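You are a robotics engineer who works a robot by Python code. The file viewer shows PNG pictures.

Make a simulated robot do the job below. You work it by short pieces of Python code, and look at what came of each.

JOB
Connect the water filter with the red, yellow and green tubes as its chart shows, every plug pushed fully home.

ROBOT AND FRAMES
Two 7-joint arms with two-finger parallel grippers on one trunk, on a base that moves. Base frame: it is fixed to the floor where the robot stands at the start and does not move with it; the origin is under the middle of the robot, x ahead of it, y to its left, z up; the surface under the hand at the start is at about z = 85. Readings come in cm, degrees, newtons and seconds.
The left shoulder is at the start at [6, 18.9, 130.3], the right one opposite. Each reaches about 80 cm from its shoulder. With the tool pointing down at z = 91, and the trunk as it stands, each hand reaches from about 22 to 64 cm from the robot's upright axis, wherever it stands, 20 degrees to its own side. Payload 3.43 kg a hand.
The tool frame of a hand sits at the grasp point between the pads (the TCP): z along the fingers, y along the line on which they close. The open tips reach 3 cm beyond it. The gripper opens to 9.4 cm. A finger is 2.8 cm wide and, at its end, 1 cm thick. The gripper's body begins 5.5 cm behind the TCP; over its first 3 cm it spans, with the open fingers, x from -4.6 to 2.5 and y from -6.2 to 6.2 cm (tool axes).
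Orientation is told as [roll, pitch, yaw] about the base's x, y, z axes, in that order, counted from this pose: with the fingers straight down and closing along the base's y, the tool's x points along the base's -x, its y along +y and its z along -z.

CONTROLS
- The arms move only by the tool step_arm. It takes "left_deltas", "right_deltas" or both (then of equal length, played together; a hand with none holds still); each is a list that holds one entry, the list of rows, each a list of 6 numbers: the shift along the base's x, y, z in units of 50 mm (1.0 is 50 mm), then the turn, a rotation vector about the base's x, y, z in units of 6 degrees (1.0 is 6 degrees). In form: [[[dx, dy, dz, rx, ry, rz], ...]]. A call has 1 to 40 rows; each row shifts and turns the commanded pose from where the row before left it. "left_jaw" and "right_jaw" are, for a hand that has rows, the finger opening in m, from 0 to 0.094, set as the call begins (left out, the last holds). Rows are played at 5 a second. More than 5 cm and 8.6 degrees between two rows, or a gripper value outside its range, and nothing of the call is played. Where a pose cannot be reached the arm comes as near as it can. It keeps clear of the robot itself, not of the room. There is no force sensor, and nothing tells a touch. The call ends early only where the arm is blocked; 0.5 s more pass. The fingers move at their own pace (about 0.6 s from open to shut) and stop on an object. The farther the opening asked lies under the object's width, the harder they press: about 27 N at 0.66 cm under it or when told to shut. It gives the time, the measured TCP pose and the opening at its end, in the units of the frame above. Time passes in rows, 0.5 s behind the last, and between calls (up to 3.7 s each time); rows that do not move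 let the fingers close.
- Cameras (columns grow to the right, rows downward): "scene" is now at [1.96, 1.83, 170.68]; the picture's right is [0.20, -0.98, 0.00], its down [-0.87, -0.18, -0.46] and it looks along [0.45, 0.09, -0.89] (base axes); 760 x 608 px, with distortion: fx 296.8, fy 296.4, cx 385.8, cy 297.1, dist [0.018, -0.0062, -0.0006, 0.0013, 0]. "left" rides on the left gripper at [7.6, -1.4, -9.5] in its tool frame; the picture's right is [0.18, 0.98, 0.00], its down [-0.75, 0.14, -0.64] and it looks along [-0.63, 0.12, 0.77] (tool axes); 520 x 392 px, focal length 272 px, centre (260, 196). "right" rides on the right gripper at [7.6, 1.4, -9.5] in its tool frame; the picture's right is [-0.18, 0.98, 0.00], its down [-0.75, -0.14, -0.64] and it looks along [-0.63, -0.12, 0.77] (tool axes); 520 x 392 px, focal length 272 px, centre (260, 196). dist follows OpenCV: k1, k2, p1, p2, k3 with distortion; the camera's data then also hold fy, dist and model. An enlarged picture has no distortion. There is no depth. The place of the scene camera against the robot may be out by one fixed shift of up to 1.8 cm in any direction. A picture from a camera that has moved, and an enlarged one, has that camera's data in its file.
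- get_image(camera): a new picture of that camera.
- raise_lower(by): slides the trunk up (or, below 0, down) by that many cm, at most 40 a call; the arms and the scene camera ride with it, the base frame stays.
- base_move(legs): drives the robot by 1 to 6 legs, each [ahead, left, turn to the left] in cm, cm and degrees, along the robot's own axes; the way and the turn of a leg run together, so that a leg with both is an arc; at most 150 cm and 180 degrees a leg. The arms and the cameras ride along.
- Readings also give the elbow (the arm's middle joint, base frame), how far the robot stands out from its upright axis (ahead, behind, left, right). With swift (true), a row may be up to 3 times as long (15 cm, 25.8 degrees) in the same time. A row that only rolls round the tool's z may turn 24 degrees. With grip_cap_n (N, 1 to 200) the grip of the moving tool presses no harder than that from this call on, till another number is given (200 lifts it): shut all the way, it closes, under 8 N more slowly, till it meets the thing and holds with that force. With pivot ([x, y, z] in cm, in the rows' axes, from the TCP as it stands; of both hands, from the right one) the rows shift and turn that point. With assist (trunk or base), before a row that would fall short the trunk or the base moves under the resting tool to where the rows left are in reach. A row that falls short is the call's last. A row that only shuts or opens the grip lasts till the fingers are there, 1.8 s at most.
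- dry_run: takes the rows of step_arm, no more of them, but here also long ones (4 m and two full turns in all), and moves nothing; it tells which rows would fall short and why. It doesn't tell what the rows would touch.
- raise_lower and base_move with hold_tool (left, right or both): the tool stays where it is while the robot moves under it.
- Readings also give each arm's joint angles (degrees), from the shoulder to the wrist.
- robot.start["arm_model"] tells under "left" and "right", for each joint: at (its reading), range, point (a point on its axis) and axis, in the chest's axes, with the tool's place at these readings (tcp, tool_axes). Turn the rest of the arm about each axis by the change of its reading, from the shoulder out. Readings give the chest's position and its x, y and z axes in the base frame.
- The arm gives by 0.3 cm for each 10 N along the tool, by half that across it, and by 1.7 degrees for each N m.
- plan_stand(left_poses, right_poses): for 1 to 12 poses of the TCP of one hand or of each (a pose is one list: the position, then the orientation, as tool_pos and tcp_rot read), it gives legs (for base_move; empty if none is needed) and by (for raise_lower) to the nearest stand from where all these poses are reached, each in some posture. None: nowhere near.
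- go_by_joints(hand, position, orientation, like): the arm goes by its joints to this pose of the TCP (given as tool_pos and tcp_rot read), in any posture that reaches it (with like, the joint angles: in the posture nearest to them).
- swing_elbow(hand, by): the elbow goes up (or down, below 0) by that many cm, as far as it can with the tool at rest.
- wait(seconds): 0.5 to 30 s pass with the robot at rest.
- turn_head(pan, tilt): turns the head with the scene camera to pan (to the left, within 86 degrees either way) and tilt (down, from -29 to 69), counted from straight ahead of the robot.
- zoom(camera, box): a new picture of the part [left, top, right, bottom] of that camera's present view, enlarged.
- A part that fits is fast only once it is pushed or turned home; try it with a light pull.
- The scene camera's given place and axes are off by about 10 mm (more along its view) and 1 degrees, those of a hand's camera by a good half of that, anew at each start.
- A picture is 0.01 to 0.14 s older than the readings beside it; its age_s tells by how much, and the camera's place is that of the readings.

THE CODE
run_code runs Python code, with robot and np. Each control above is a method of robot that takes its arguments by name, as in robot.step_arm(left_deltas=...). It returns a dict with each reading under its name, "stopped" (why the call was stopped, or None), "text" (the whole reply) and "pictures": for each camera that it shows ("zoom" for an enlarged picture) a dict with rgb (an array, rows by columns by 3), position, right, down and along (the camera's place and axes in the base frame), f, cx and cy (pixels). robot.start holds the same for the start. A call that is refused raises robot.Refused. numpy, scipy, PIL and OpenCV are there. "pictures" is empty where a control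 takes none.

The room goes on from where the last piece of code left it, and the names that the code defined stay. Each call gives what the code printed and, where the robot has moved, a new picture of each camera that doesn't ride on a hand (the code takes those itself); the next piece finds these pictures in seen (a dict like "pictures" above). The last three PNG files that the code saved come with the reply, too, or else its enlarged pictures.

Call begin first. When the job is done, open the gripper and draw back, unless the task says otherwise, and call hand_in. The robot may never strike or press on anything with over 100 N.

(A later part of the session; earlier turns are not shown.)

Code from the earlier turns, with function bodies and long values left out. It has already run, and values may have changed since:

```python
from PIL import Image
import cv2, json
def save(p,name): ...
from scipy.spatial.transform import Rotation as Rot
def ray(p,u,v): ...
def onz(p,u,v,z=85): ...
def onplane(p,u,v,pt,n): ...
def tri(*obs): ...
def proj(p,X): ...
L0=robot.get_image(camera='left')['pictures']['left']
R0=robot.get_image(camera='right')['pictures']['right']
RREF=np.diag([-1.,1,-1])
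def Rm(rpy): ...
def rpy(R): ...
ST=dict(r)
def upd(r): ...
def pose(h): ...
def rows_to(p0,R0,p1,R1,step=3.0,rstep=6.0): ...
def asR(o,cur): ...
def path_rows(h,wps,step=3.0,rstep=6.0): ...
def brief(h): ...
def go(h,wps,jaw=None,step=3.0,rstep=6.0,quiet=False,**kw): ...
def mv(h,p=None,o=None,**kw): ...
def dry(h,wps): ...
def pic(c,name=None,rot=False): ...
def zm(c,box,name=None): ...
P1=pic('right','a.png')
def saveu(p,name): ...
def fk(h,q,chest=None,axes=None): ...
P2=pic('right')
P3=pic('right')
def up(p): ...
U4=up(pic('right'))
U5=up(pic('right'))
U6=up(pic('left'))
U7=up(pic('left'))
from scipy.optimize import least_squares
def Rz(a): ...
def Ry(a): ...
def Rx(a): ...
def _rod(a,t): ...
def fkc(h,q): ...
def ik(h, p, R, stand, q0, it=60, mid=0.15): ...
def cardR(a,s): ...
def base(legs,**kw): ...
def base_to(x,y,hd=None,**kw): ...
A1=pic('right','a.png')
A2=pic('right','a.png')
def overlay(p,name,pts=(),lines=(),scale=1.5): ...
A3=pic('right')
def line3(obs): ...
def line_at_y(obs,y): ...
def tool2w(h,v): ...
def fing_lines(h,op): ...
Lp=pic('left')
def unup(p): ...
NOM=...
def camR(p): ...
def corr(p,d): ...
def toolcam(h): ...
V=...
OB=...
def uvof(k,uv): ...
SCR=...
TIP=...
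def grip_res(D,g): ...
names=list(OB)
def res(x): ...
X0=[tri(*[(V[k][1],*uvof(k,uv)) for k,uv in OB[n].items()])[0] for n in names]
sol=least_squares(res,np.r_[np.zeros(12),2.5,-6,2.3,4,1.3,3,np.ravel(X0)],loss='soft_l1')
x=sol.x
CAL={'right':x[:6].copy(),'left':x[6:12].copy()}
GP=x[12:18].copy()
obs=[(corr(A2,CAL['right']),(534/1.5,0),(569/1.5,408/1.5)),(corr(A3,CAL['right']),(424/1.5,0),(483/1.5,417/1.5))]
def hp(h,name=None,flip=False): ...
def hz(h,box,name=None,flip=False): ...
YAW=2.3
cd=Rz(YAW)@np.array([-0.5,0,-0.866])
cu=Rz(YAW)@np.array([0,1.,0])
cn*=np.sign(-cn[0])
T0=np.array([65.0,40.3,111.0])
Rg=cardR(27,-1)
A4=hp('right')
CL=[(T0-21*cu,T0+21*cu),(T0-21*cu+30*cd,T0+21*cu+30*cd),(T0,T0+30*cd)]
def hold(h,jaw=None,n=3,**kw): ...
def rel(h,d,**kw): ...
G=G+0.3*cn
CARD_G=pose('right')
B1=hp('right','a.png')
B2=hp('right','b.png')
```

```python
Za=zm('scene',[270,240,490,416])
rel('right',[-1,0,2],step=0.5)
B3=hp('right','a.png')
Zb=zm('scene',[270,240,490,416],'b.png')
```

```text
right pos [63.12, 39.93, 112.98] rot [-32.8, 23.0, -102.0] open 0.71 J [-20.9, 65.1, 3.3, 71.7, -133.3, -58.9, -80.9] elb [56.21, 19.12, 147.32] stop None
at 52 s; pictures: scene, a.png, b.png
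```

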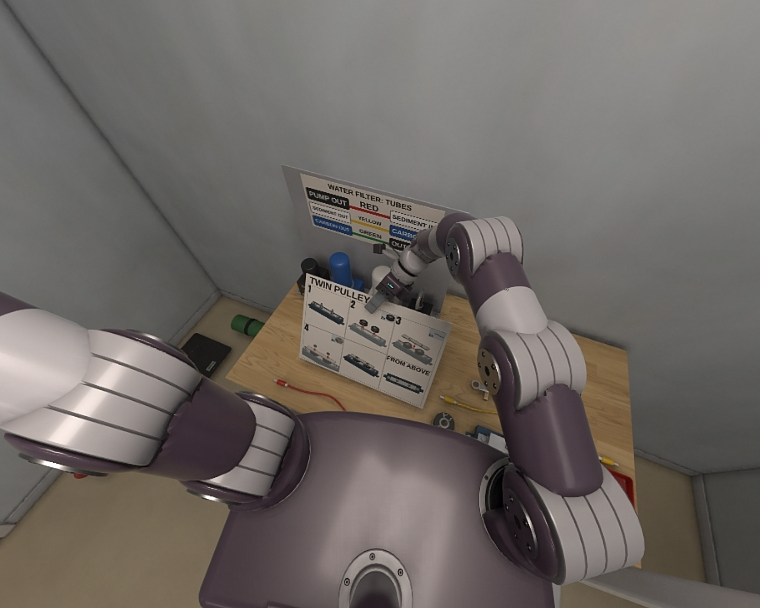

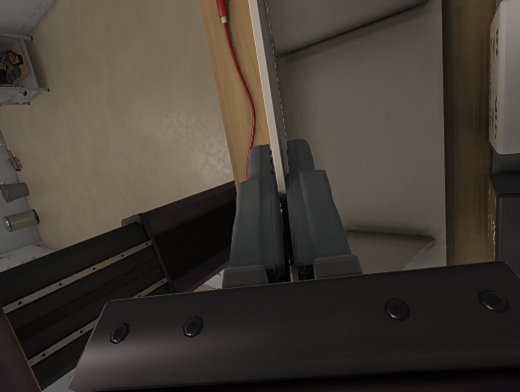

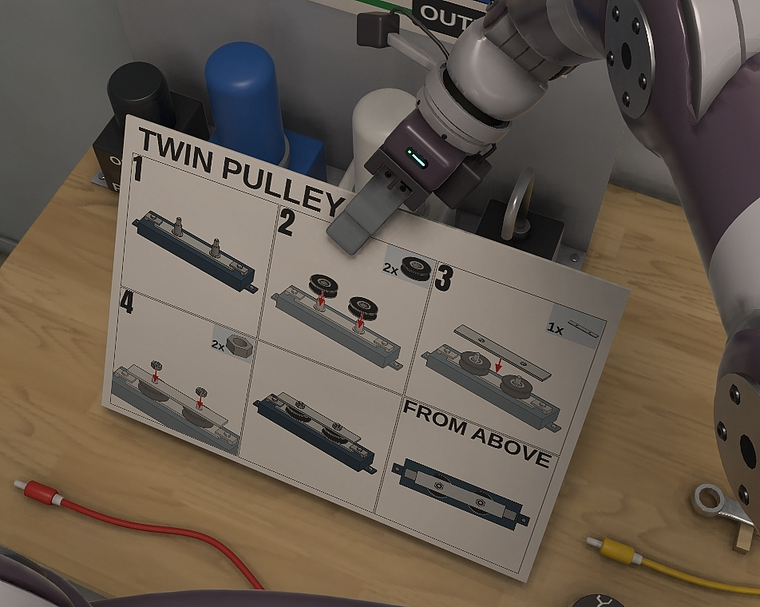

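```python
Rc=CARD_G[1]
mv('right',[62,39.9,123.5],Rc,step=1.2)
base_to(13,14)
base_to(13,14,0)
brief('right')
B4=hp('right','a.png')
p,R=pose('right'); print(rpy(R@Rc.T@RREF))
wps=[([60,-2,123.5],Rz(-35)@Rc)]+[([60,-2,123.5],Rz(y)@Rc) for y in(-80,-130,-180)]+[([74,-4,123.5],Rz(-180)@Rc)]
dry('right',wps)
```

```text
right pos [62.13, 39.89, 123.43] rot [-32.8, 23.0, -101.9] open 0.71 J [-21.7, 51.2, 1.6, 79.1, -136.1, -64.3, -73.8] elb [53.61, 17.32, 154.87] stop None
base [12.34, 13.79, 14.7] stop None
base [13.05, 13.83, -0.2] stop None
right pos [58.24, 24.81, 123.51] rot [-32.5, 23.0, -116.6] open 0.71 J [-21.8, 51.0, 1.7, 79.3, -136.3, -64.0, -73.8] elb [44.23, 5.13, 154.94] stop None
[ -0.02  -0.09 -14.84]
right hand would fall short: row 25, 26, 27 (row 25: joint 7 at its end (1 is at the shoulder); short by 1.3 cm and 0.0 degrees; another posture of the arm reaches the last pose; with assist the robot looks for a place from which the rows are in reach)
at 57 s; pictures: scene, a.png
```

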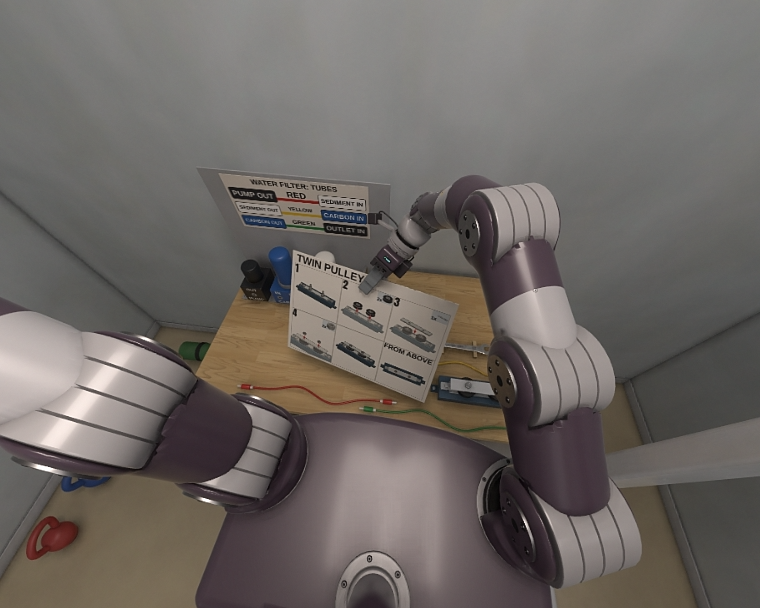

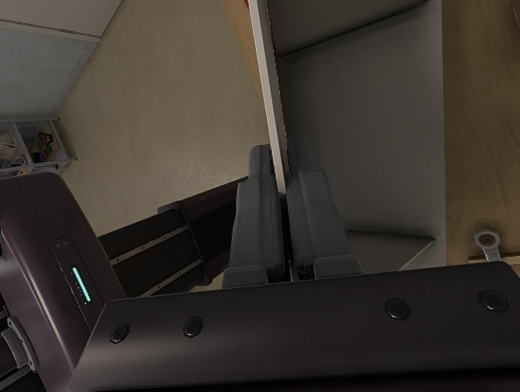

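```python
wps=[([60,-10,123.5],Rz(-45)@Rc)]+[([62,-12,123.5],Rz(y)@Rc) for y in(-90,-130)]+[([66,-14,123.5],Rz(-180)@Rc),([75,-14,120],Rz(-180)@Rc),([75,-14,110.3],Rz(-180)@Rc)]
dry('right',wps)
go('right',wps[:2],step=2,rstep=4)
B5=hp('right','a.png')
upd(robot.turn_head(pan=-15,tilt=55))
```

```text
every row is in reach
right pos [62.17, -12.0, 123.53] rot [-32.5, 22.7, 168.5] open 0.71 J [26.0, 28.9, 15.3, 105.3, -111.5, -40.3, -79.3] elb [38.27, -14.13, 160.74] stop None
at 66 s; pictures: scene, a.png
```

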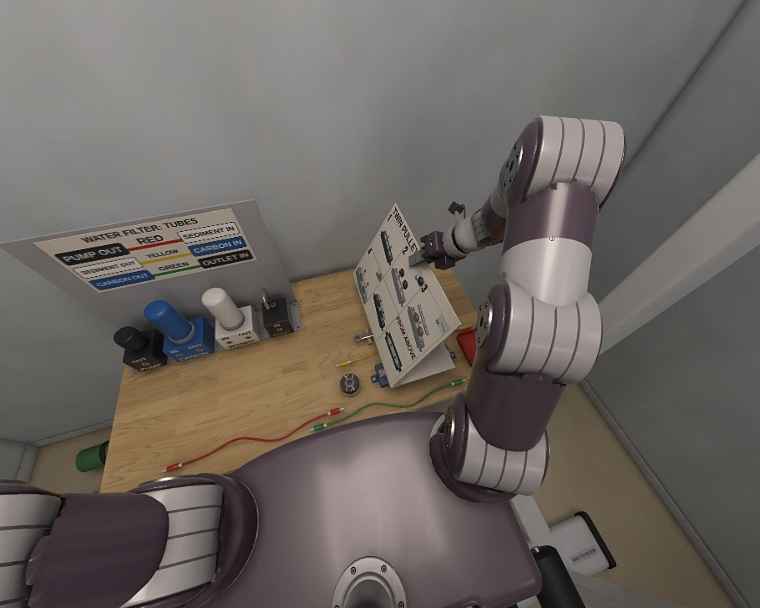

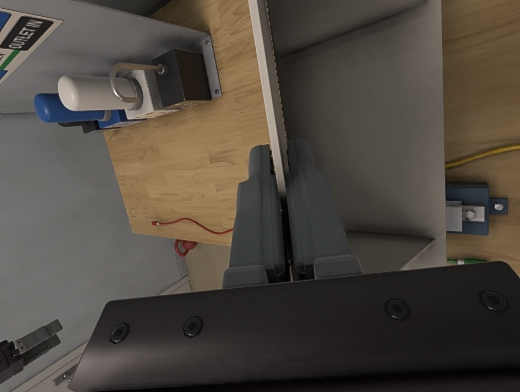

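```python
wps=[([62,-12,123.5],Rz(-130)@Rc),([66,-13,123.5],Rz(-180)@Rc),([76.5,-13,122],Rz(-180)@Rc),([76.5,-13,115],Rz(-180)@Rc)]
dry('right',wps+[([76.5,-13,110],Rz(-180)@Rc)])
go('right',wps,step=2,rstep=4)
B6=hp('right','a.png')
Z=zm('scene',[300,190,540,382],'b.png')
```

```text
every row is in reach
right pos [76.35, -12.94, 114.9] rot [-32.4, 23.3, 78.4] open 0.71 J [-0.9, 36.0, 58.3, 36.3, -56.4, 32.1, -39.5] elb [44.21, -4.59, 146.3] stop None
at 74 s; pictures: scene, a.png, b.png
```

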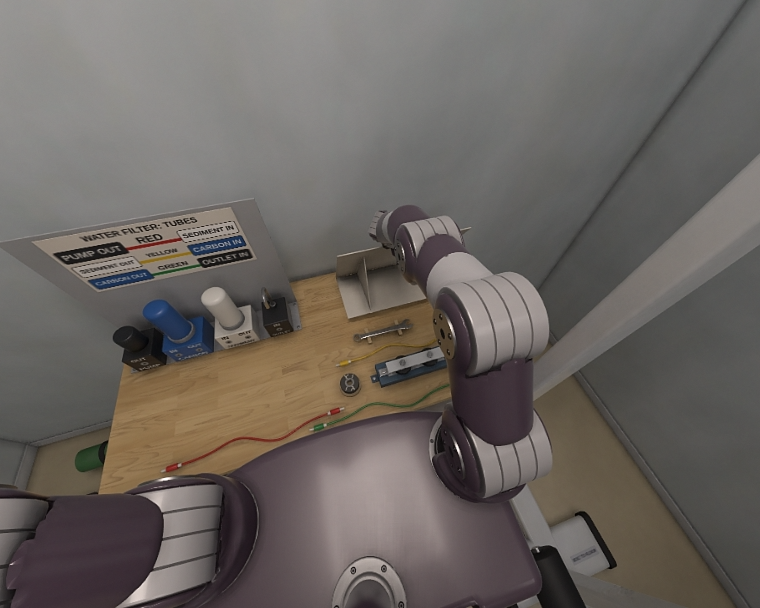

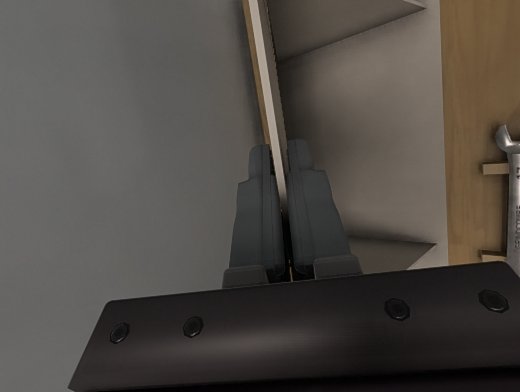

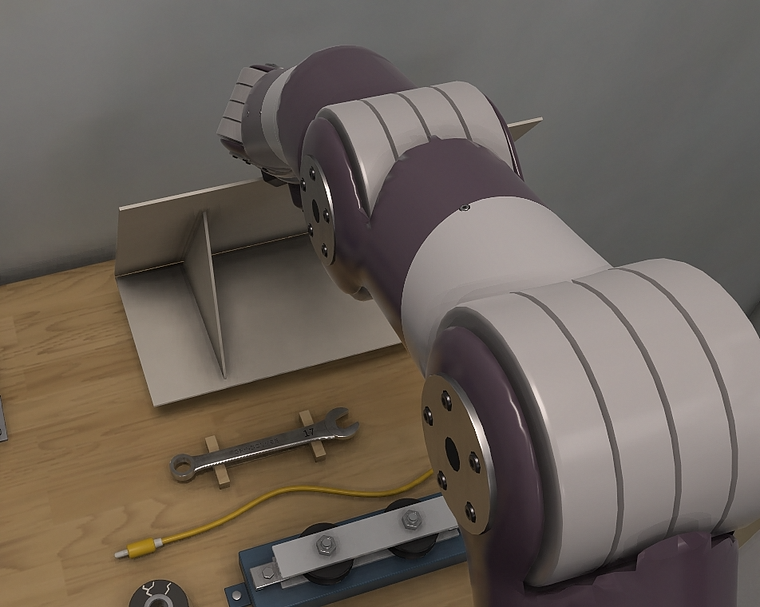

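```python
Rp=Rz(-180)@Rc
mv('right',[76.5,-13,110.3],Rp,step=0.7)
B7=hp('right','a.png')
hold('right',jaw=1.6,n=3)
hold('right',jaw=6,n=3)
CARD_P=pose('right'); CARD_PQ=list(ST['right_joint angles']); CARD_PB=list(ST['robot x, y, heading']); CARD_PZ=ST['chest position'][2]
B8=hp('right','b.png')
mv('right',CARD_P[0]+6*(Rz(-180)@-cd),Rp,step=1.5)
mv('right',[66,-8,124],Rp,step=2)
```

```text
right pos [76.58, -12.99, 110.48] rot [-33.1, 23.6, 77.4] open 0.71 J [-1.1, 44.4, 58.6, 30.1, -61.2, 31.4, -33.7] elb [44.7, -4.64, 141.95] stop None
right pos [76.74, -13.1, 110.3] rot [-32.7, 23.0, 77.5] open 1.62 J [-0.7, 44.9, 57.5, 30.6, -59.8, 30.9, -34.9] elb [44.96, -4.31, 142.16] stop None
right pos [76.76, -13.07, 110.32] rot [-32.6, 23.3, 77.6] open 5.97 J [-0.8, 45.0, 57.4, 30.7, -59.7, 31.1, -35.1] elb [44.96, -4.31, 142.16] stop None
right pos [73.65, -13.34, 115.54] rot [-32.7, 22.8, 78.1] open 5.97 J [-0.3, 27.1, 65.8, 40.6, -60.3, 29.7, -34.9] elb [41.94, -4.87, 147.68] stop None
right pos [65.83, -7.94, 124.09] rot [-32.7, 22.8, 78.1] open 5.97 J [-8.5, -3.3, 74.3, 60.9, -57.5, 35.7, -31.6] elb [34.37, -2.44, 155.49] stop None
at 82 s; pictures: scene, a.png, b.png
```

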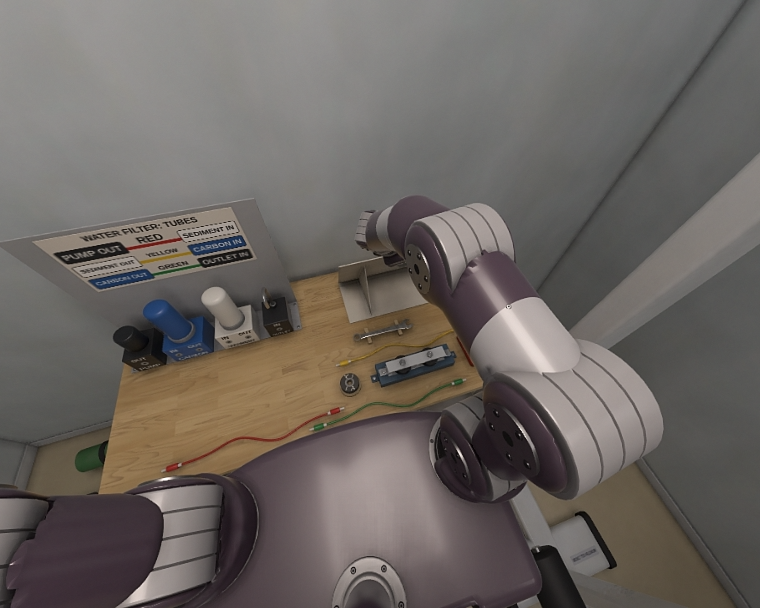

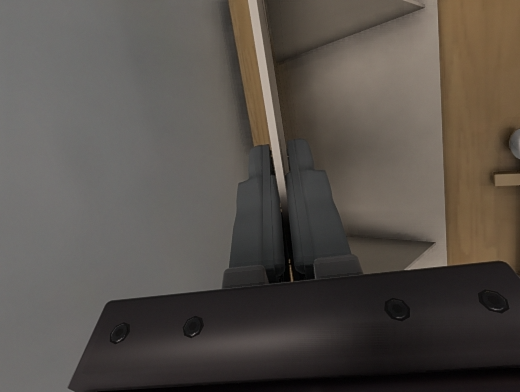

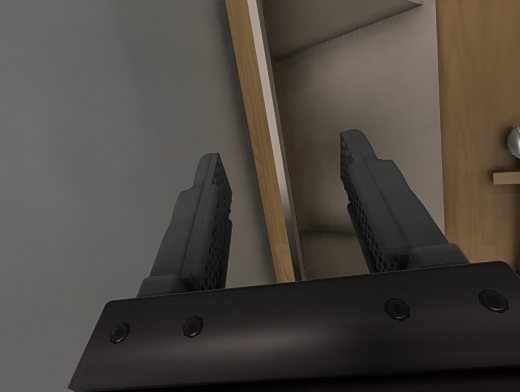

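```python
CARDPARK=hp('right')
mv('right',[48,-5,122],[0,-20,0])
print('left leg foot',onz(corr(Lp,CAL['left']),221,42,0), 'table corner',onz(corr(Lp,CAL['left']),193,138,85))
base_to(10,48,2.3)
mv('left',[46,68,116],[0,-20,2.3])
upd(robot.turn_head(pan=0,tilt=55))
upd(robot.raise_lower(by=-6)); print(ST['chest position']); brief('left'); brief('right')
Z=zm('scene',[270,250,500,400],'a.png')
```

```text
right pos [48.34, -5.17, 121.95] rot [0.2, -19.9, 0.1] open 5.97 J [1.3, -5.9, 41.0, 126.5, -21.8, -1.6, 20.6] elb [29.87, -5.3, 165.84] stop None
left leg foot [36.8  76.95  0.  ] table corner [32.97 79.41 85.  ]
base [10.14, 48.1, 2.6] stop None
left pos [45.92, 68.26, 115.98] rot [-0.2, -19.9, 2.6] open 9.4 J [-0.5, -14.8, 73.8, 101.1, 75.6, 0.0, -75.1] elb [26.55, 67.28, 159.26] stop None
[10.12, 47.84, 133.42]
left pos [46.04, 68.21, 110.02] rot [-0.5, -19.9, 2.6] open 9.4 J [-0.5, -15.5, 75.8, 99.6, 79.6, 0.2, -79.1] elb [26.5, 67.26, 153.52] stop None
right pos [46.09, 30.39, 115.92] rot [0.0, -19.9, 2.6] open 5.97 J [1.2, -7.6, 44.5, 124.4, -24.1, -1.3, 23.0] elb [27.22, 29.72, 160.1] stop None
at 95 s; pictures: scene, a.png
```

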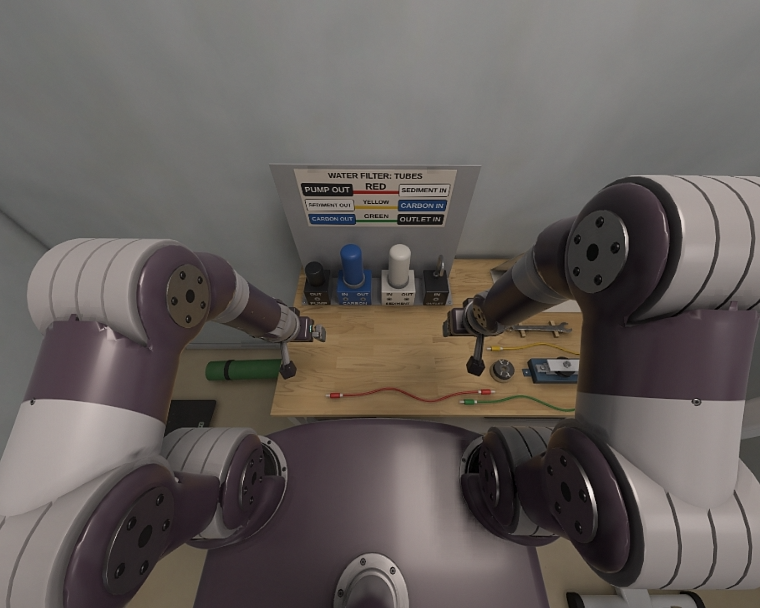

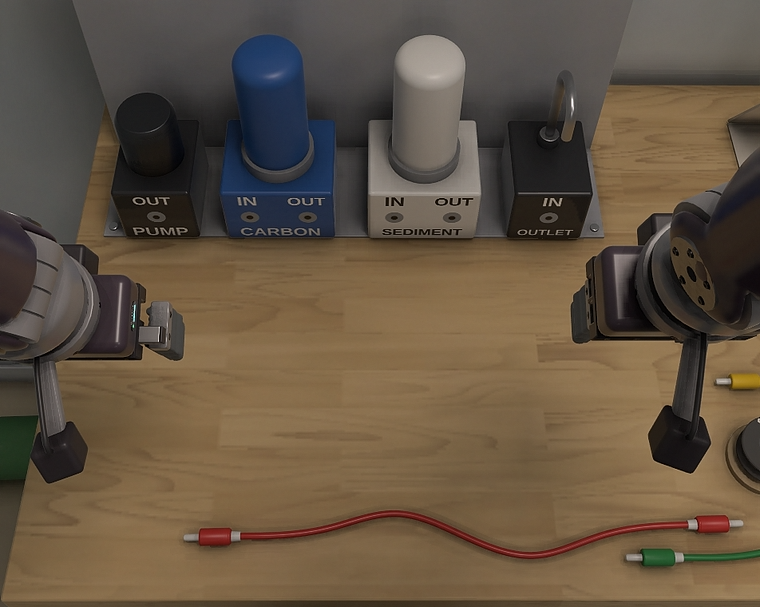

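```python
def go2(wl,wr,jl=None,jr=None,step=3.0,rstep=6.0,quiet=False,**kw):
    pl,Rl=pose('left'); pr,Rr=pose('right'); RL=[];RR=[]
    for a,b in zip(wl,wr):
        pl1=pl if a[0] is None else np.array(a[0],float); Rl1=asR(a[1],Rl)
        pr1=pr if b[0] is None else np.array(b[0],float); Rr1=asR(b[1],Rr)
        A=rows_to(pl,Rl,pl1,Rl1,step,rstep); B=rows_to(pr,Rr,pr1,Rr1,step,rstep); n=max(len(A),len(B))
        RL+=[[x*len(A)/n for x in A[0]]]*n; RR+=[[x*len(B)/n for x in B[0]]]*n
        pl,Rl,pr,Rr=pl1,Rl1,pr1,Rr1
    if kw.pop('dry',False):
        r=robot.dry_run(left_deltas=[RL[:40]],right_deltas=[RR[:40]]); print(len(RL),r['text']); return r
    while RL:
        a=dict(left_deltas=[RL[:40]],right_deltas=[RR[:40]]); RL=RL[40:]; RR=RR[40:]
        if jl is not None: a['left_jaw']=jl/100
        if jr is not None: a['right_jaw']=jr/100
        r=upd(robot.step_arm(**a,**kw))
        if r['stopped']: print('STOPPED',r['stopped']); break
    if not quiet: brief('left'); brief('right')
    return r
go2([([58,66,108],[0,0,2]),([62,64,98],[0,-15,2])],[([58,34,108],[0,0,2]),([62,37,98],[0,-15,2])],jl=9.4,jr=9.4)
VL=[hp('left','a.png',True)]; VR=[hp('right','b.png',True)]
Z=hz('right',[180,170,380,320],'c.png',True)
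```

```text
left pos [61.92, 64.06, 97.95] rot [0.4, -15.2, 1.8] open 9.4 J [-7.3, 54.6, 30.6, 75.6, -27.6, 4.5, 33.9] elb [44.14, 64.71, 142.22] stop None
right pos [61.79, 37.02, 97.91] rot [0.3, -14.9, 1.7] open 9.4 J [-8.0, 50.8, 36.8, 73.9, -27.6, 4.2, 36.0] elb [44.78, 34.36, 142.34] stop None
at 101 s; pictures: scene, a.png, b.png, c.png
```

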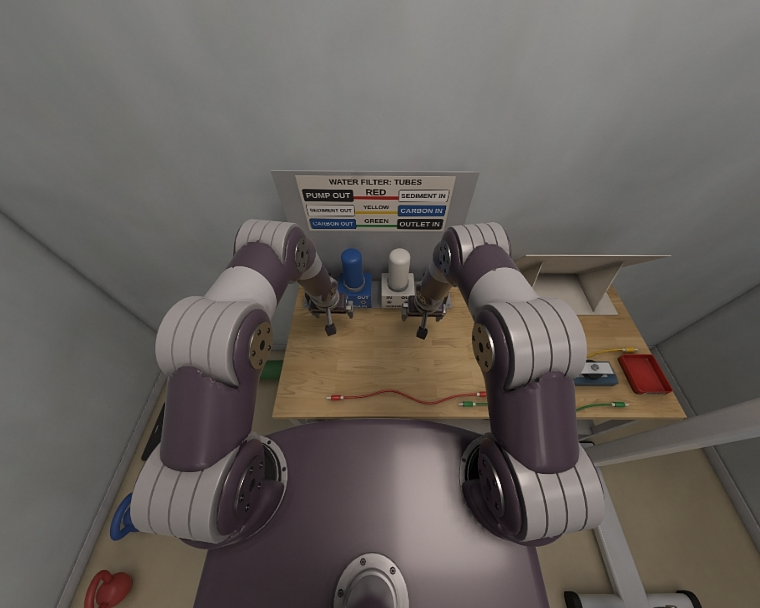

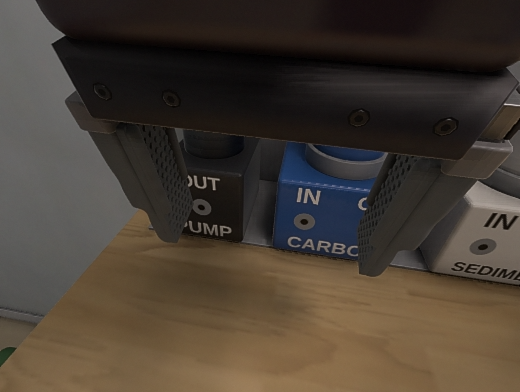

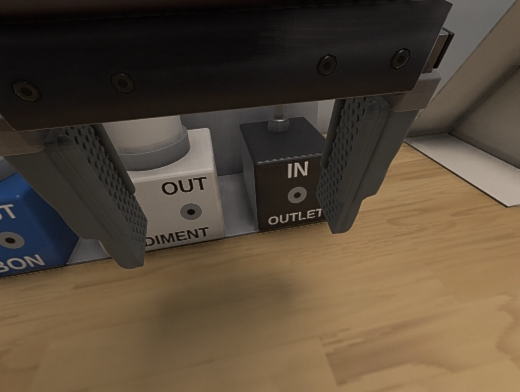

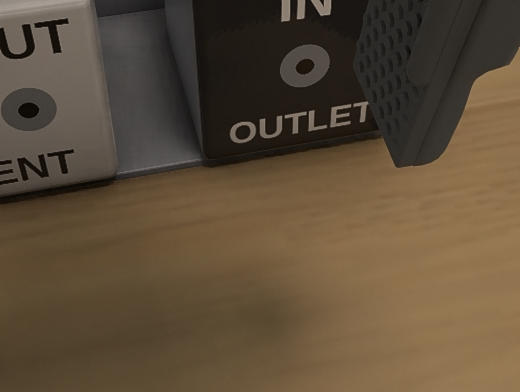

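```python
views=[([58,62,98],[0,-28,-25],[58,37,98],[0,-28,25]),
       ([60,66,97],[0,-25,25],[60,34,97],[0,-25,-25]),
       ([57,63,100],[20,-25,0],[57,37,100],[-20,-25,0]),
       ([57,68,100],[-20,-25,-10],[57,32,100],[20,-25,10]),
       ([52,62,97],[0,-35,0],[52,38,97],[0,-35,0]),
       ([64,63,94],[0,-30,0],[64,38,94],[0,-30,0])]
for a,b,c,d in views:
    go2([(a,b)],[(c,d)],quiet=True)
    hold('left',n=1) if False else None
    upd(robot.wait(seconds=0.5))
    VL.append(hp('left',None,True)); VR.append(hp('right',None,True))
    print(ST['left_joint angles'],ST['right_joint angles'])
def sheet(ps,name,cols=3):
    ims=[p['rgb'] for p in ps]
    while len(ims)%cols: ims.append(np.zeros_like(ims[0]))
    Image.fromarray(np.vstack([np.hstack(ims[i:i+cols]) for i in range(0,len(ims),cols)])).save(name)
sheet(VL[1:],'a.png'); sheet(VR[1:],'b.png')
```

```text
[-4.5, 37.4, 61.4, 68.8, -38.1, -17.0, 16.1] [-3.7, 27.3, 79.5, 56.8, -40.0, -13.6, 22.1]
[-9.9, 47.5, 43.8, 75.6, 56.9, -15.7, -26.0] [-10.6, 45.2, 47.8, 74.2, 64.9, -17.0, -28.3]
[-21.0, 48.8, 32.0, 91.4, 71.8, -28.1, -50.8] [-22.0, 46.2, 36.4, 89.4, 77.5, -29.0, -50.6]
[12.4, 49.5, 27.7, 94.0, -79.4, -29.1, 52.2] [11.9, 41.3, 41.6, 90.0, -71.3, -28.4, 48.9]
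[-14.2, 35.4, 61.3, 88.7, 10.4, -40.4, 1.5] [-17.7, 27.7, 73.1, 80.9, 19.7, -36.6, 0.7]
[-8.7, 54.1, 43.8, 66.7, 11.6, -15.0, -5.9] [-10.6, 49.3, 53.0, 62.0, 25.4, -15.5, -13.2]
at 116 s; pictures: scene, a.png, b.png
```

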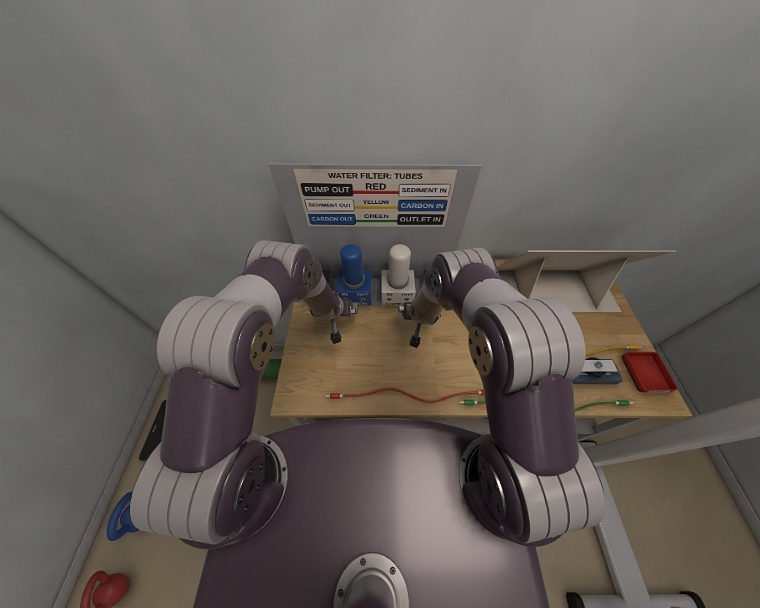

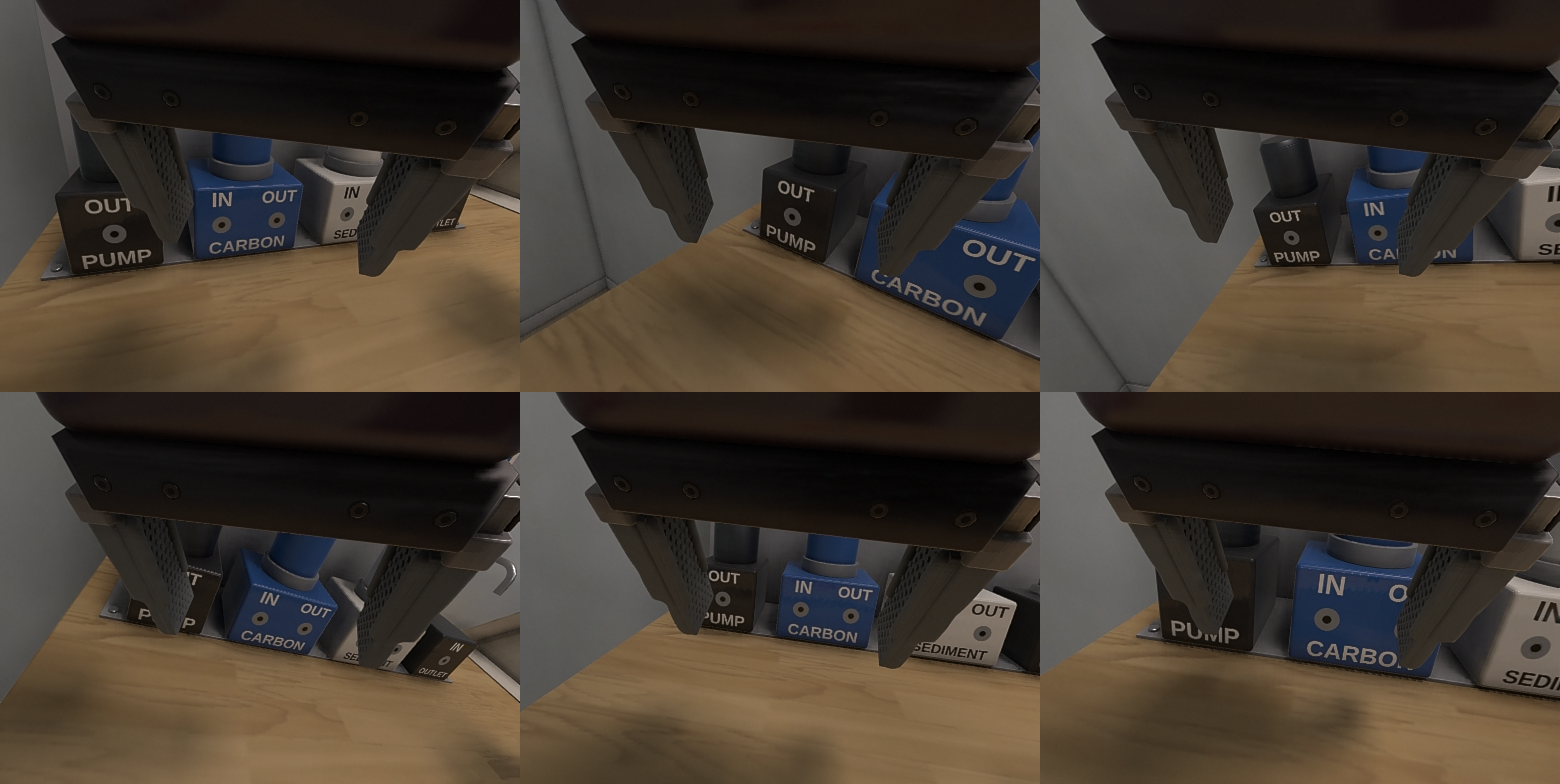

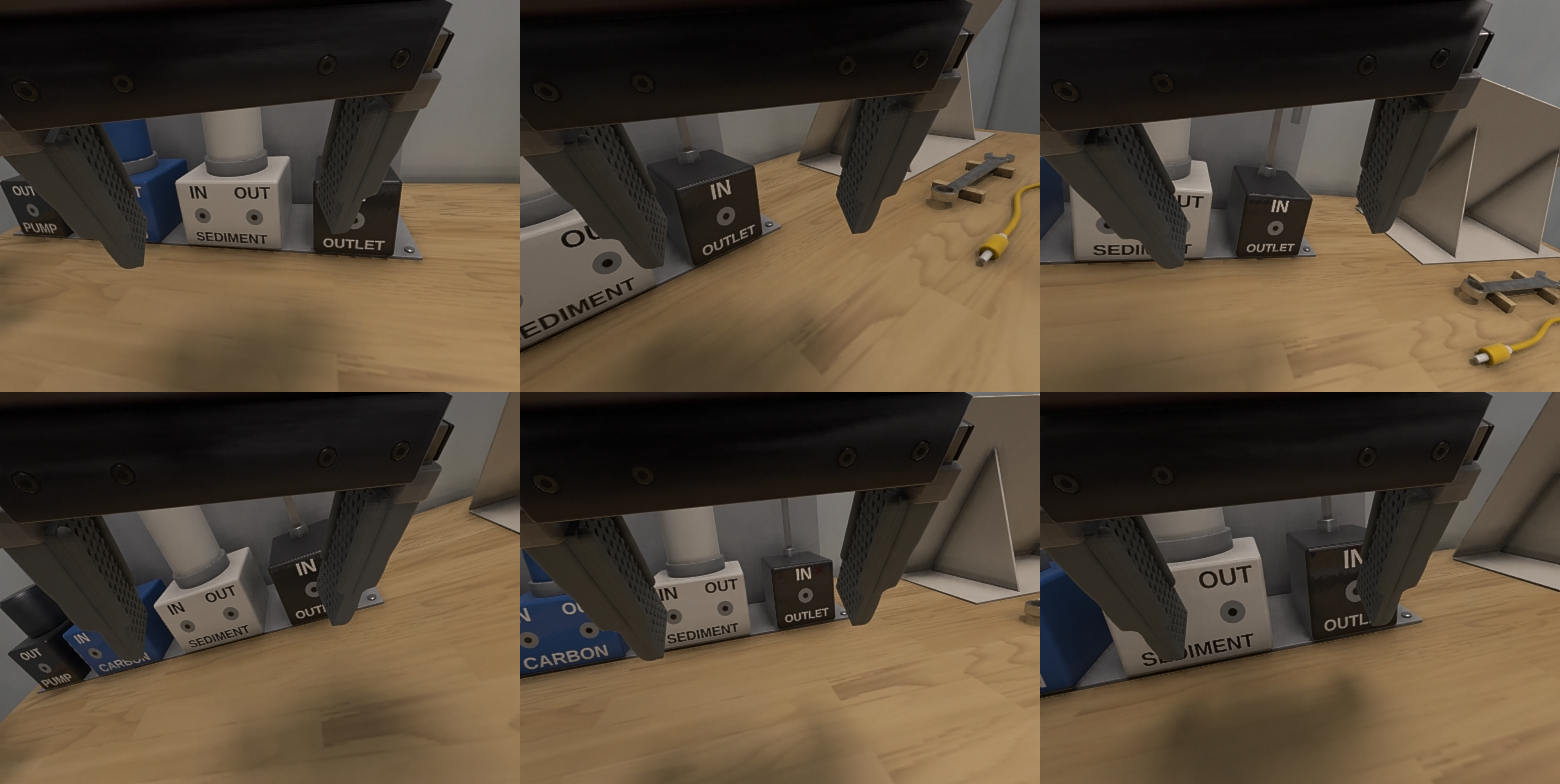

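```python
from scipy import ndimage as ndi
def dark_center(p,u,v,r=7):
    g=p['rgb'].astype(float).mean(2); k=4
    u0,v0=int(u)-r-4,int(v)-r-4; u0=max(u0,0)
    sub=g[v0:v0+2*r+9,u0:u0+2*r+9]; s=cv2.resize(sub,None,fx=k,fy=k,interpolation=cv2.INTER_CUBIC)
    b=ndi.gaussian_filter(s,1.2*k); yy,xx=np.mgrid[:s.shape[0],:s.shape[1]]
    m=np.hypot((xx+.5)/k+u0-u-.5,(yy+.5)/k+v0-v-.5)<2.5
    j=np.unravel_index(np.argmin(np.where(m,b,1e9)),b.shape)
    rr=np.hypot(xx-j[1],yy-j[0]); ring=np.percentile(s[(rr<6*k)],70); th=(ring+b[j])/2
    lab,_=ndi.label(s<th); M=lab==lab[j]
    return np.array([(xx[M].mean()+.5)/k+u0,(yy[M].mean()+.5)/k+v0]),M.sum()/k/k
OL=[dict(pump=(201,206),cin=(304,221),sin=(483,246)),dict(pump=(114,233),cin=(221,225),cout=(277,220),sin=(347,214)),dict(pump=(272,216),cout=(459,286)),dict(pump=(251,238),cin=(337,233)),dict(cin=(259,229),cout=(304,237),outlet=(444,268)),dict(pump=(202,207),cin=(281,218),cout=(330,224),sout=(462,241)),dict(cin=(286,227),sin=(496,256))]
OR=[dict(cout=(10,240),sout=(190,211),outlet=(296,195)),dict(pump=(33,210),sin=(202,215),sout=(254,217)),dict(sout=(86,263),outlet=(206,216)),dict(sin=(66,227),outlet=(235,228)),dict(pump=(42,276),sin=(187,234),sout=(231,221),outlet=(312,197)),dict(cout=(69,238),sin=(153,224),sout=(205,216),outlet=(285,203)),dict(sout=(192,219))]
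PN=['pump','cin','cout','sin','sout','outlet']; OBS=[]; VIEWS=[]
for h,Vs,Os in(('left',VL,OL),('right',VR,OR)):
    for p,O in zip(Vs,Os):
        VIEWS.append((h,p['raw']))
        for n,(u,v) in O.items():
            c,a=dark_center(p,u,v)
            if np.hypot(*(c-[u+.5,v+.5]))>2: print('bad',h,n,c,u,v,a); c=np.array([u+.5,v+.5])
            OBS.append((len(VIEWS)-1,PN.index(n),np.array([520,392])-c))
nv=len(VIEWS)
def res2(x):
    D={'right':x[:6],'left':x[6:12]}; g=x[12:18]; X=x[18:36].reshape(-1,3); N=x[36:].reshape(-1,6)
    r=list(x[:12]/0.8)+grip_res(D,g)+list((N/np.array([.07,.07,.07,.12,.12,.12])).ravel())
    C=[corr(corr(p,D[h]),N[i]) for i,(h,p) in enumerate(VIEWS)]
    for i,j,uv in OBS: r+=list((proj(C[i],X[j])-uv)/0.4)
    return np.array(r)
X0=[[70.6,70,90],[71,61,90],[71.2,55,90],[71.5,46,90],[71.8,40,90],[72.2,30.6,90]]
sol=least_squares(res2,np.r_[CAL['right'],CAL['left'],GP,np.ravel(X0),np.zeros(6*nv)],loss='soft_l1')
x=sol.x; print(x[:6],x[6:12],x[12:18],np.sqrt(np.mean(sol.fun**2)))
PORT=dict(zip(PN,x[18:36].reshape(-1,3))); print(PORT); print(x[36:].reshape(-1,6)); print(np.abs(sol.fun[-2*len(OBS):]).max())
CAL={'right':x[:6].copy(),'left':x[6:12].copy()}; GP=x[12:18].copy()
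PP=np.array(list(PORT.values())); print('yaw',np.degrees(np.arctan(-np.polyfit(PP[:,1],PP[:,0],1)[0])))
```

```text
bad left cin [260.14 226.89] 259 229 22.9375
bad right pump [ 44.73 276.34] 42 276 14.5
[-0.99 -0.44  0.17 -0.06 -0.41  0.02] [ 0.45  0.19 -0.25  0.18 -0.17  0.13] [ 2.28 -6.32  2.17  3.97  1.34  2.91] 0.5806286590541833
{'pump': array([70.56, 71.58, 89.57]), 'cin': array([71.03, 62.01, 89.53]), 'cout': array([71.38, 56.03, 89.51]), 'sin': array([71.76, 47.08, 89.49]), 'sout': array([72.08, 41.08, 89.49]), 'outlet': array([72.35, 31.06, 89.61])}
[[-0.02  0.   -0.04  0.01 -0.04 -0.05]
 [ 0.04  0.01  0.04 -0.02  0.07  0.01]
 [-0.02  0.01 -0.04  0.02 -0.03 -0.06]
 [ 0.01  0.07  0.02 -0.1   0.01 -0.01]
 [ 0.    0.02 -0.01 -0.01 -0.03  0.03]
 [ 0.01 -0.01 -0.03  0.01 -0.    0.01]
 [-0.02 -0.04 -0.01  0.04 -0.02 -0.02]
 [-0.01 -0.07 -0.03  0.08  0.01 -0.03]
 [-0.04 -0.02 -0.04  0.02  0.01  0.04]
 [ 0.01  0.   -0.01 -0.01  0.02 -0.01]
 [ 0.02  0.1   0.06 -0.12  0.01  0.05]
 [-0.01  0.01  0.01 -0.04 -0.21 -0.04]
 [ 0.01 -0.05  0.02  0.08 -0.   -0.01]
 [ 0.07 -0.05 -0.02  0.05  0.06 -0.01]]
4.371882719149056
yaw 2.600414799818112
at 116 s; pictures: none, as the robot has not moved
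```

```python
PSI=2.6; EX=Rz(PSI)@np.array([1.,0,0]); EY=Rz(PSI)@np.array([0,1.,0]); EZ=np.array([0,0,1.])
def rc(p): 
    q=corr(p['raw'],CAL[p['h']]); q['raw']=p['raw']; q['h']=p['h']; return up(q)
cU=lambda p: up(corr(p,CAL['right']))
print('spout tip',tri((cU(P2),196,175),(cU(P3),215,159),(cU(up(U4)),205,203),(rc(VR[3]),256,123)))
print('spout front',onplane(cU(P3),210,140,[0,31,0],EY),'top',onplane(cU(P3),235,124,[0,31,0],EY))
go2([([52,66,104],[0,-15,2.6])],[([52,30,104],[0,-15,2.6])],quiet=True)
base_to(-2,40,2.6)
go2([([39.5,60,100],[0,-15,92]),([39.5,62,92],[0,-15,92])],[([42,19,100],[0,-15,-88]),([42,17,92],[0,-15,-88])],dry=True)
print(ST['chest position'])
```

```text
spout tip (array([ 73.2 ,  30.98, 101.55]), [0.1, 0.14, 0.18, 0.19])
spout front [ 74.12  34.37 103.96] top [ 78.28  34.55 105.74]
base [-2.21, 39.69, 2.6] stop None
19 every row is in reach
[-2.57, 39.93, 132.58]
at 120 s; pictures: scene
```

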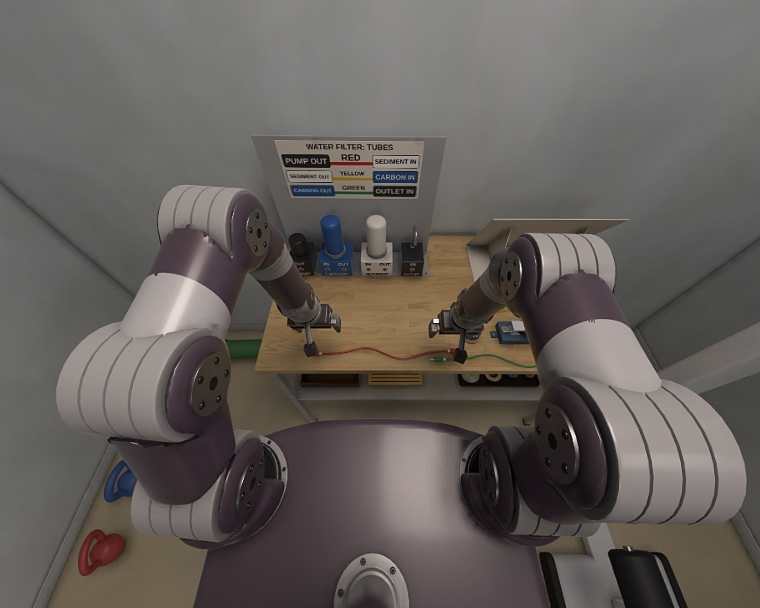

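```python
TILT=20
go2([([39.5,58,99],[0,-TILT,92])],[([42,21,99],[0,-TILT,-88])],jl=5,jr=5)
a1=hp('left',None,True); b1=hp('right',None,True)
go2([([39.5,60.5,92],[0,-TILT,92])],[([42,19,92],[0,-TILT,-88])],step=2)
a2=hp('left',None,True); b2=hp('right',None,True)
sheet([a1,a2,b1,b2],'a.png',2)
```

```text
left pos [39.66, 58.03, 99.12] rot [0.0, -19.9, 92.0] open 5.02 J [-14.9, 60.4, 9.8, 100.3, 125.4, -24.0, -22.8] elb [31.93, 52.25, 145.06] stop None
right pos [41.85, 20.9, 98.92] rot [0.0, -20.0, -88.1] open 5.03 J [-7.5, 27.6, 81.4, 41.4, -33.8, 37.5, 126.8] elb [25.23, 25.15, 140.14] stop None
left pos [39.4, 60.51, 91.79] rot [0.0, -20.1, 91.8] open 5.02 J [-11.2, 70.9, 13.9, 89.7, 114.1, -21.6, -14.7] elb [33.2, 54.7, 137.98] stop None
right pos [42.1, 18.95, 92.04] rot [0.0, -20.0, -88.0] open 5.03 J [-4.5, 45.0, 77.5, 31.8, -38.1, 33.5, 128.7] elb [26.95, 24.43, 134.25] stop None
at 125 s; pictures: scene, a.png
```

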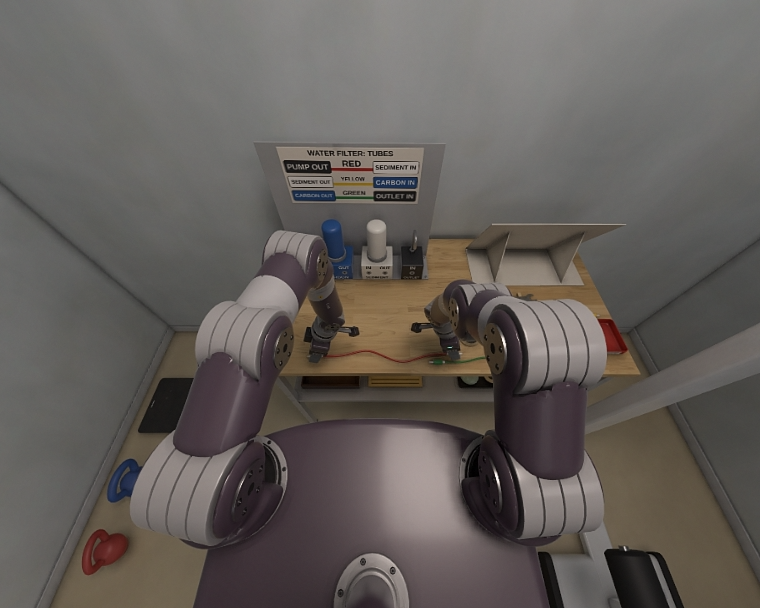

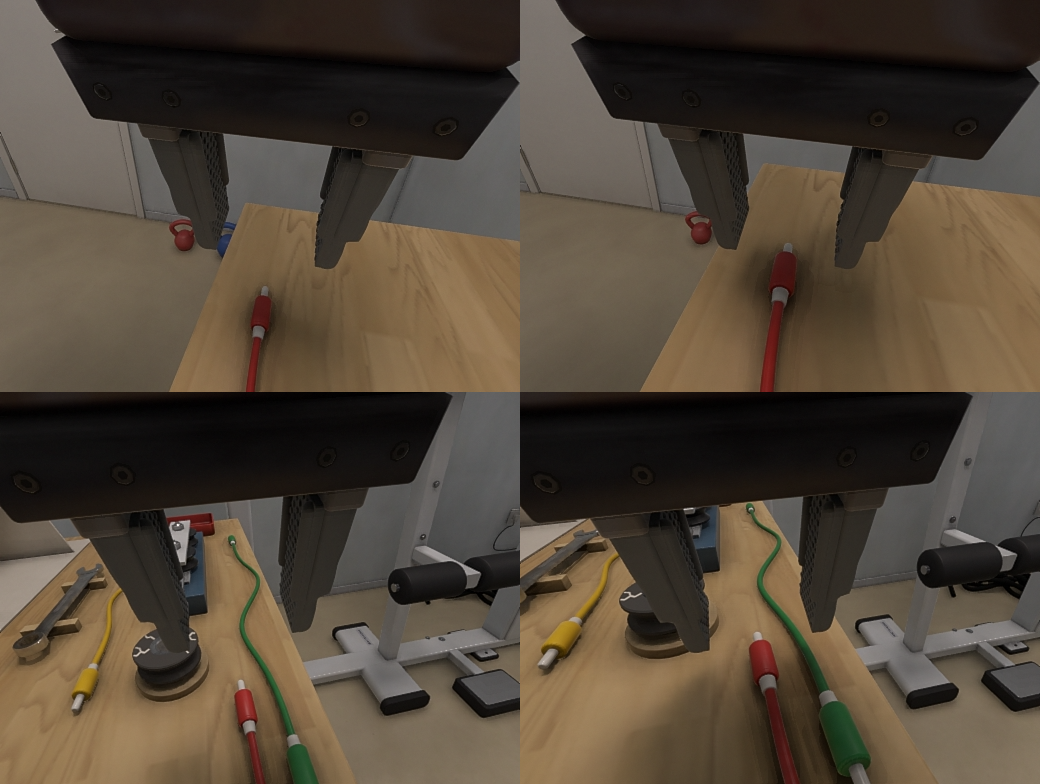

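```python
za=hz('left',[200,225,330,323],None,True); zb=hz('right',[180,220,310,318],None,True)
sheet([za,zb],'a.png',2)
print('L collar end',tri((a1,257.5,338),(a2,258.5,301)),'L tip',tri((a1,265.5,288),(a2,268.5,245)))
print('R collar end',tri((b1,250.5,339),(b2,249,298)),'R tip',tri((b1,240.5,288),(b2,237,241)))
print('green tip',onz(b2,343,390,85.7),'yellow tip',tri((b1,77,318),(b2,24,274)))
print('table corner',tri((a1,245,203),(a2,244,164)))
```

```text
L collar end (array([39.55, 59.26, 86.57]), [0.03, 0.03]) L tip (array([39.19, 64.69, 85.68]), [0.03, 0.03])
R collar end (array([42.2 , 18.78, 84.91]), [0.06, 0.06]) R tip (array([42.51, 14.27, 85.58]), [0.05, 0.05])
green tip [39.05 24.56 85.7 ] yellow tip (array([55.89, 15.24, 86.17]), [0.05, 0.05])
table corner (array([33.26, 80.75, 84.17]), [0.1, 0.1])
at 125 s; pictures: a.png
```

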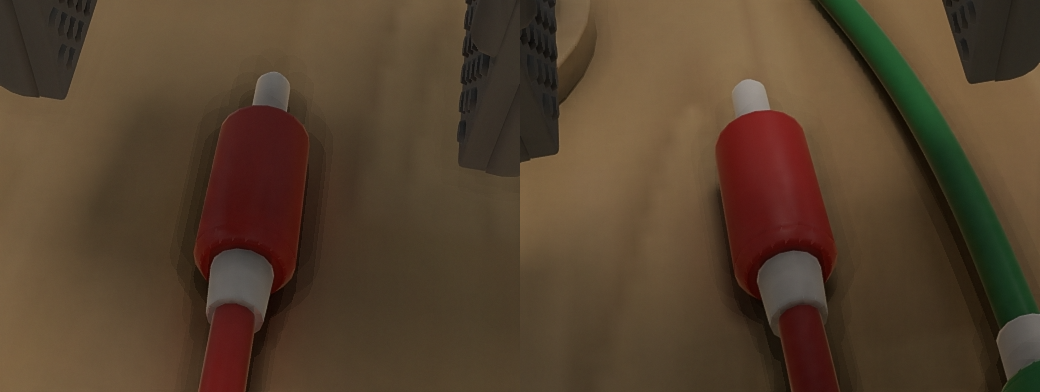

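```python
go('left',[([40,61,95],[0,-TILT,92]),([42,62,93],[0,-5,2.6])],jaw=9.4)
a3=hp('left',None,True)
c=proj(a3,[39.3,62,85.7]); print(c)
zs=hz('left',[c[0]-80,c[1]-60,c[0]+80,c[1]+60],None,True)
overlay(zs,'a.png',scale=2)
```

```text
left pos [41.87, 61.95, 93.29] rot [-0.1, -5.1, 2.7] open 9.37 J [1.5, 70.6, 5.2, 98.8, 59.6, 0.2, -61.1] elb [34.01, 61.37, 140.53] stop None
[251.5 320.2]
at 130 s; pictures: scene, a.png
```

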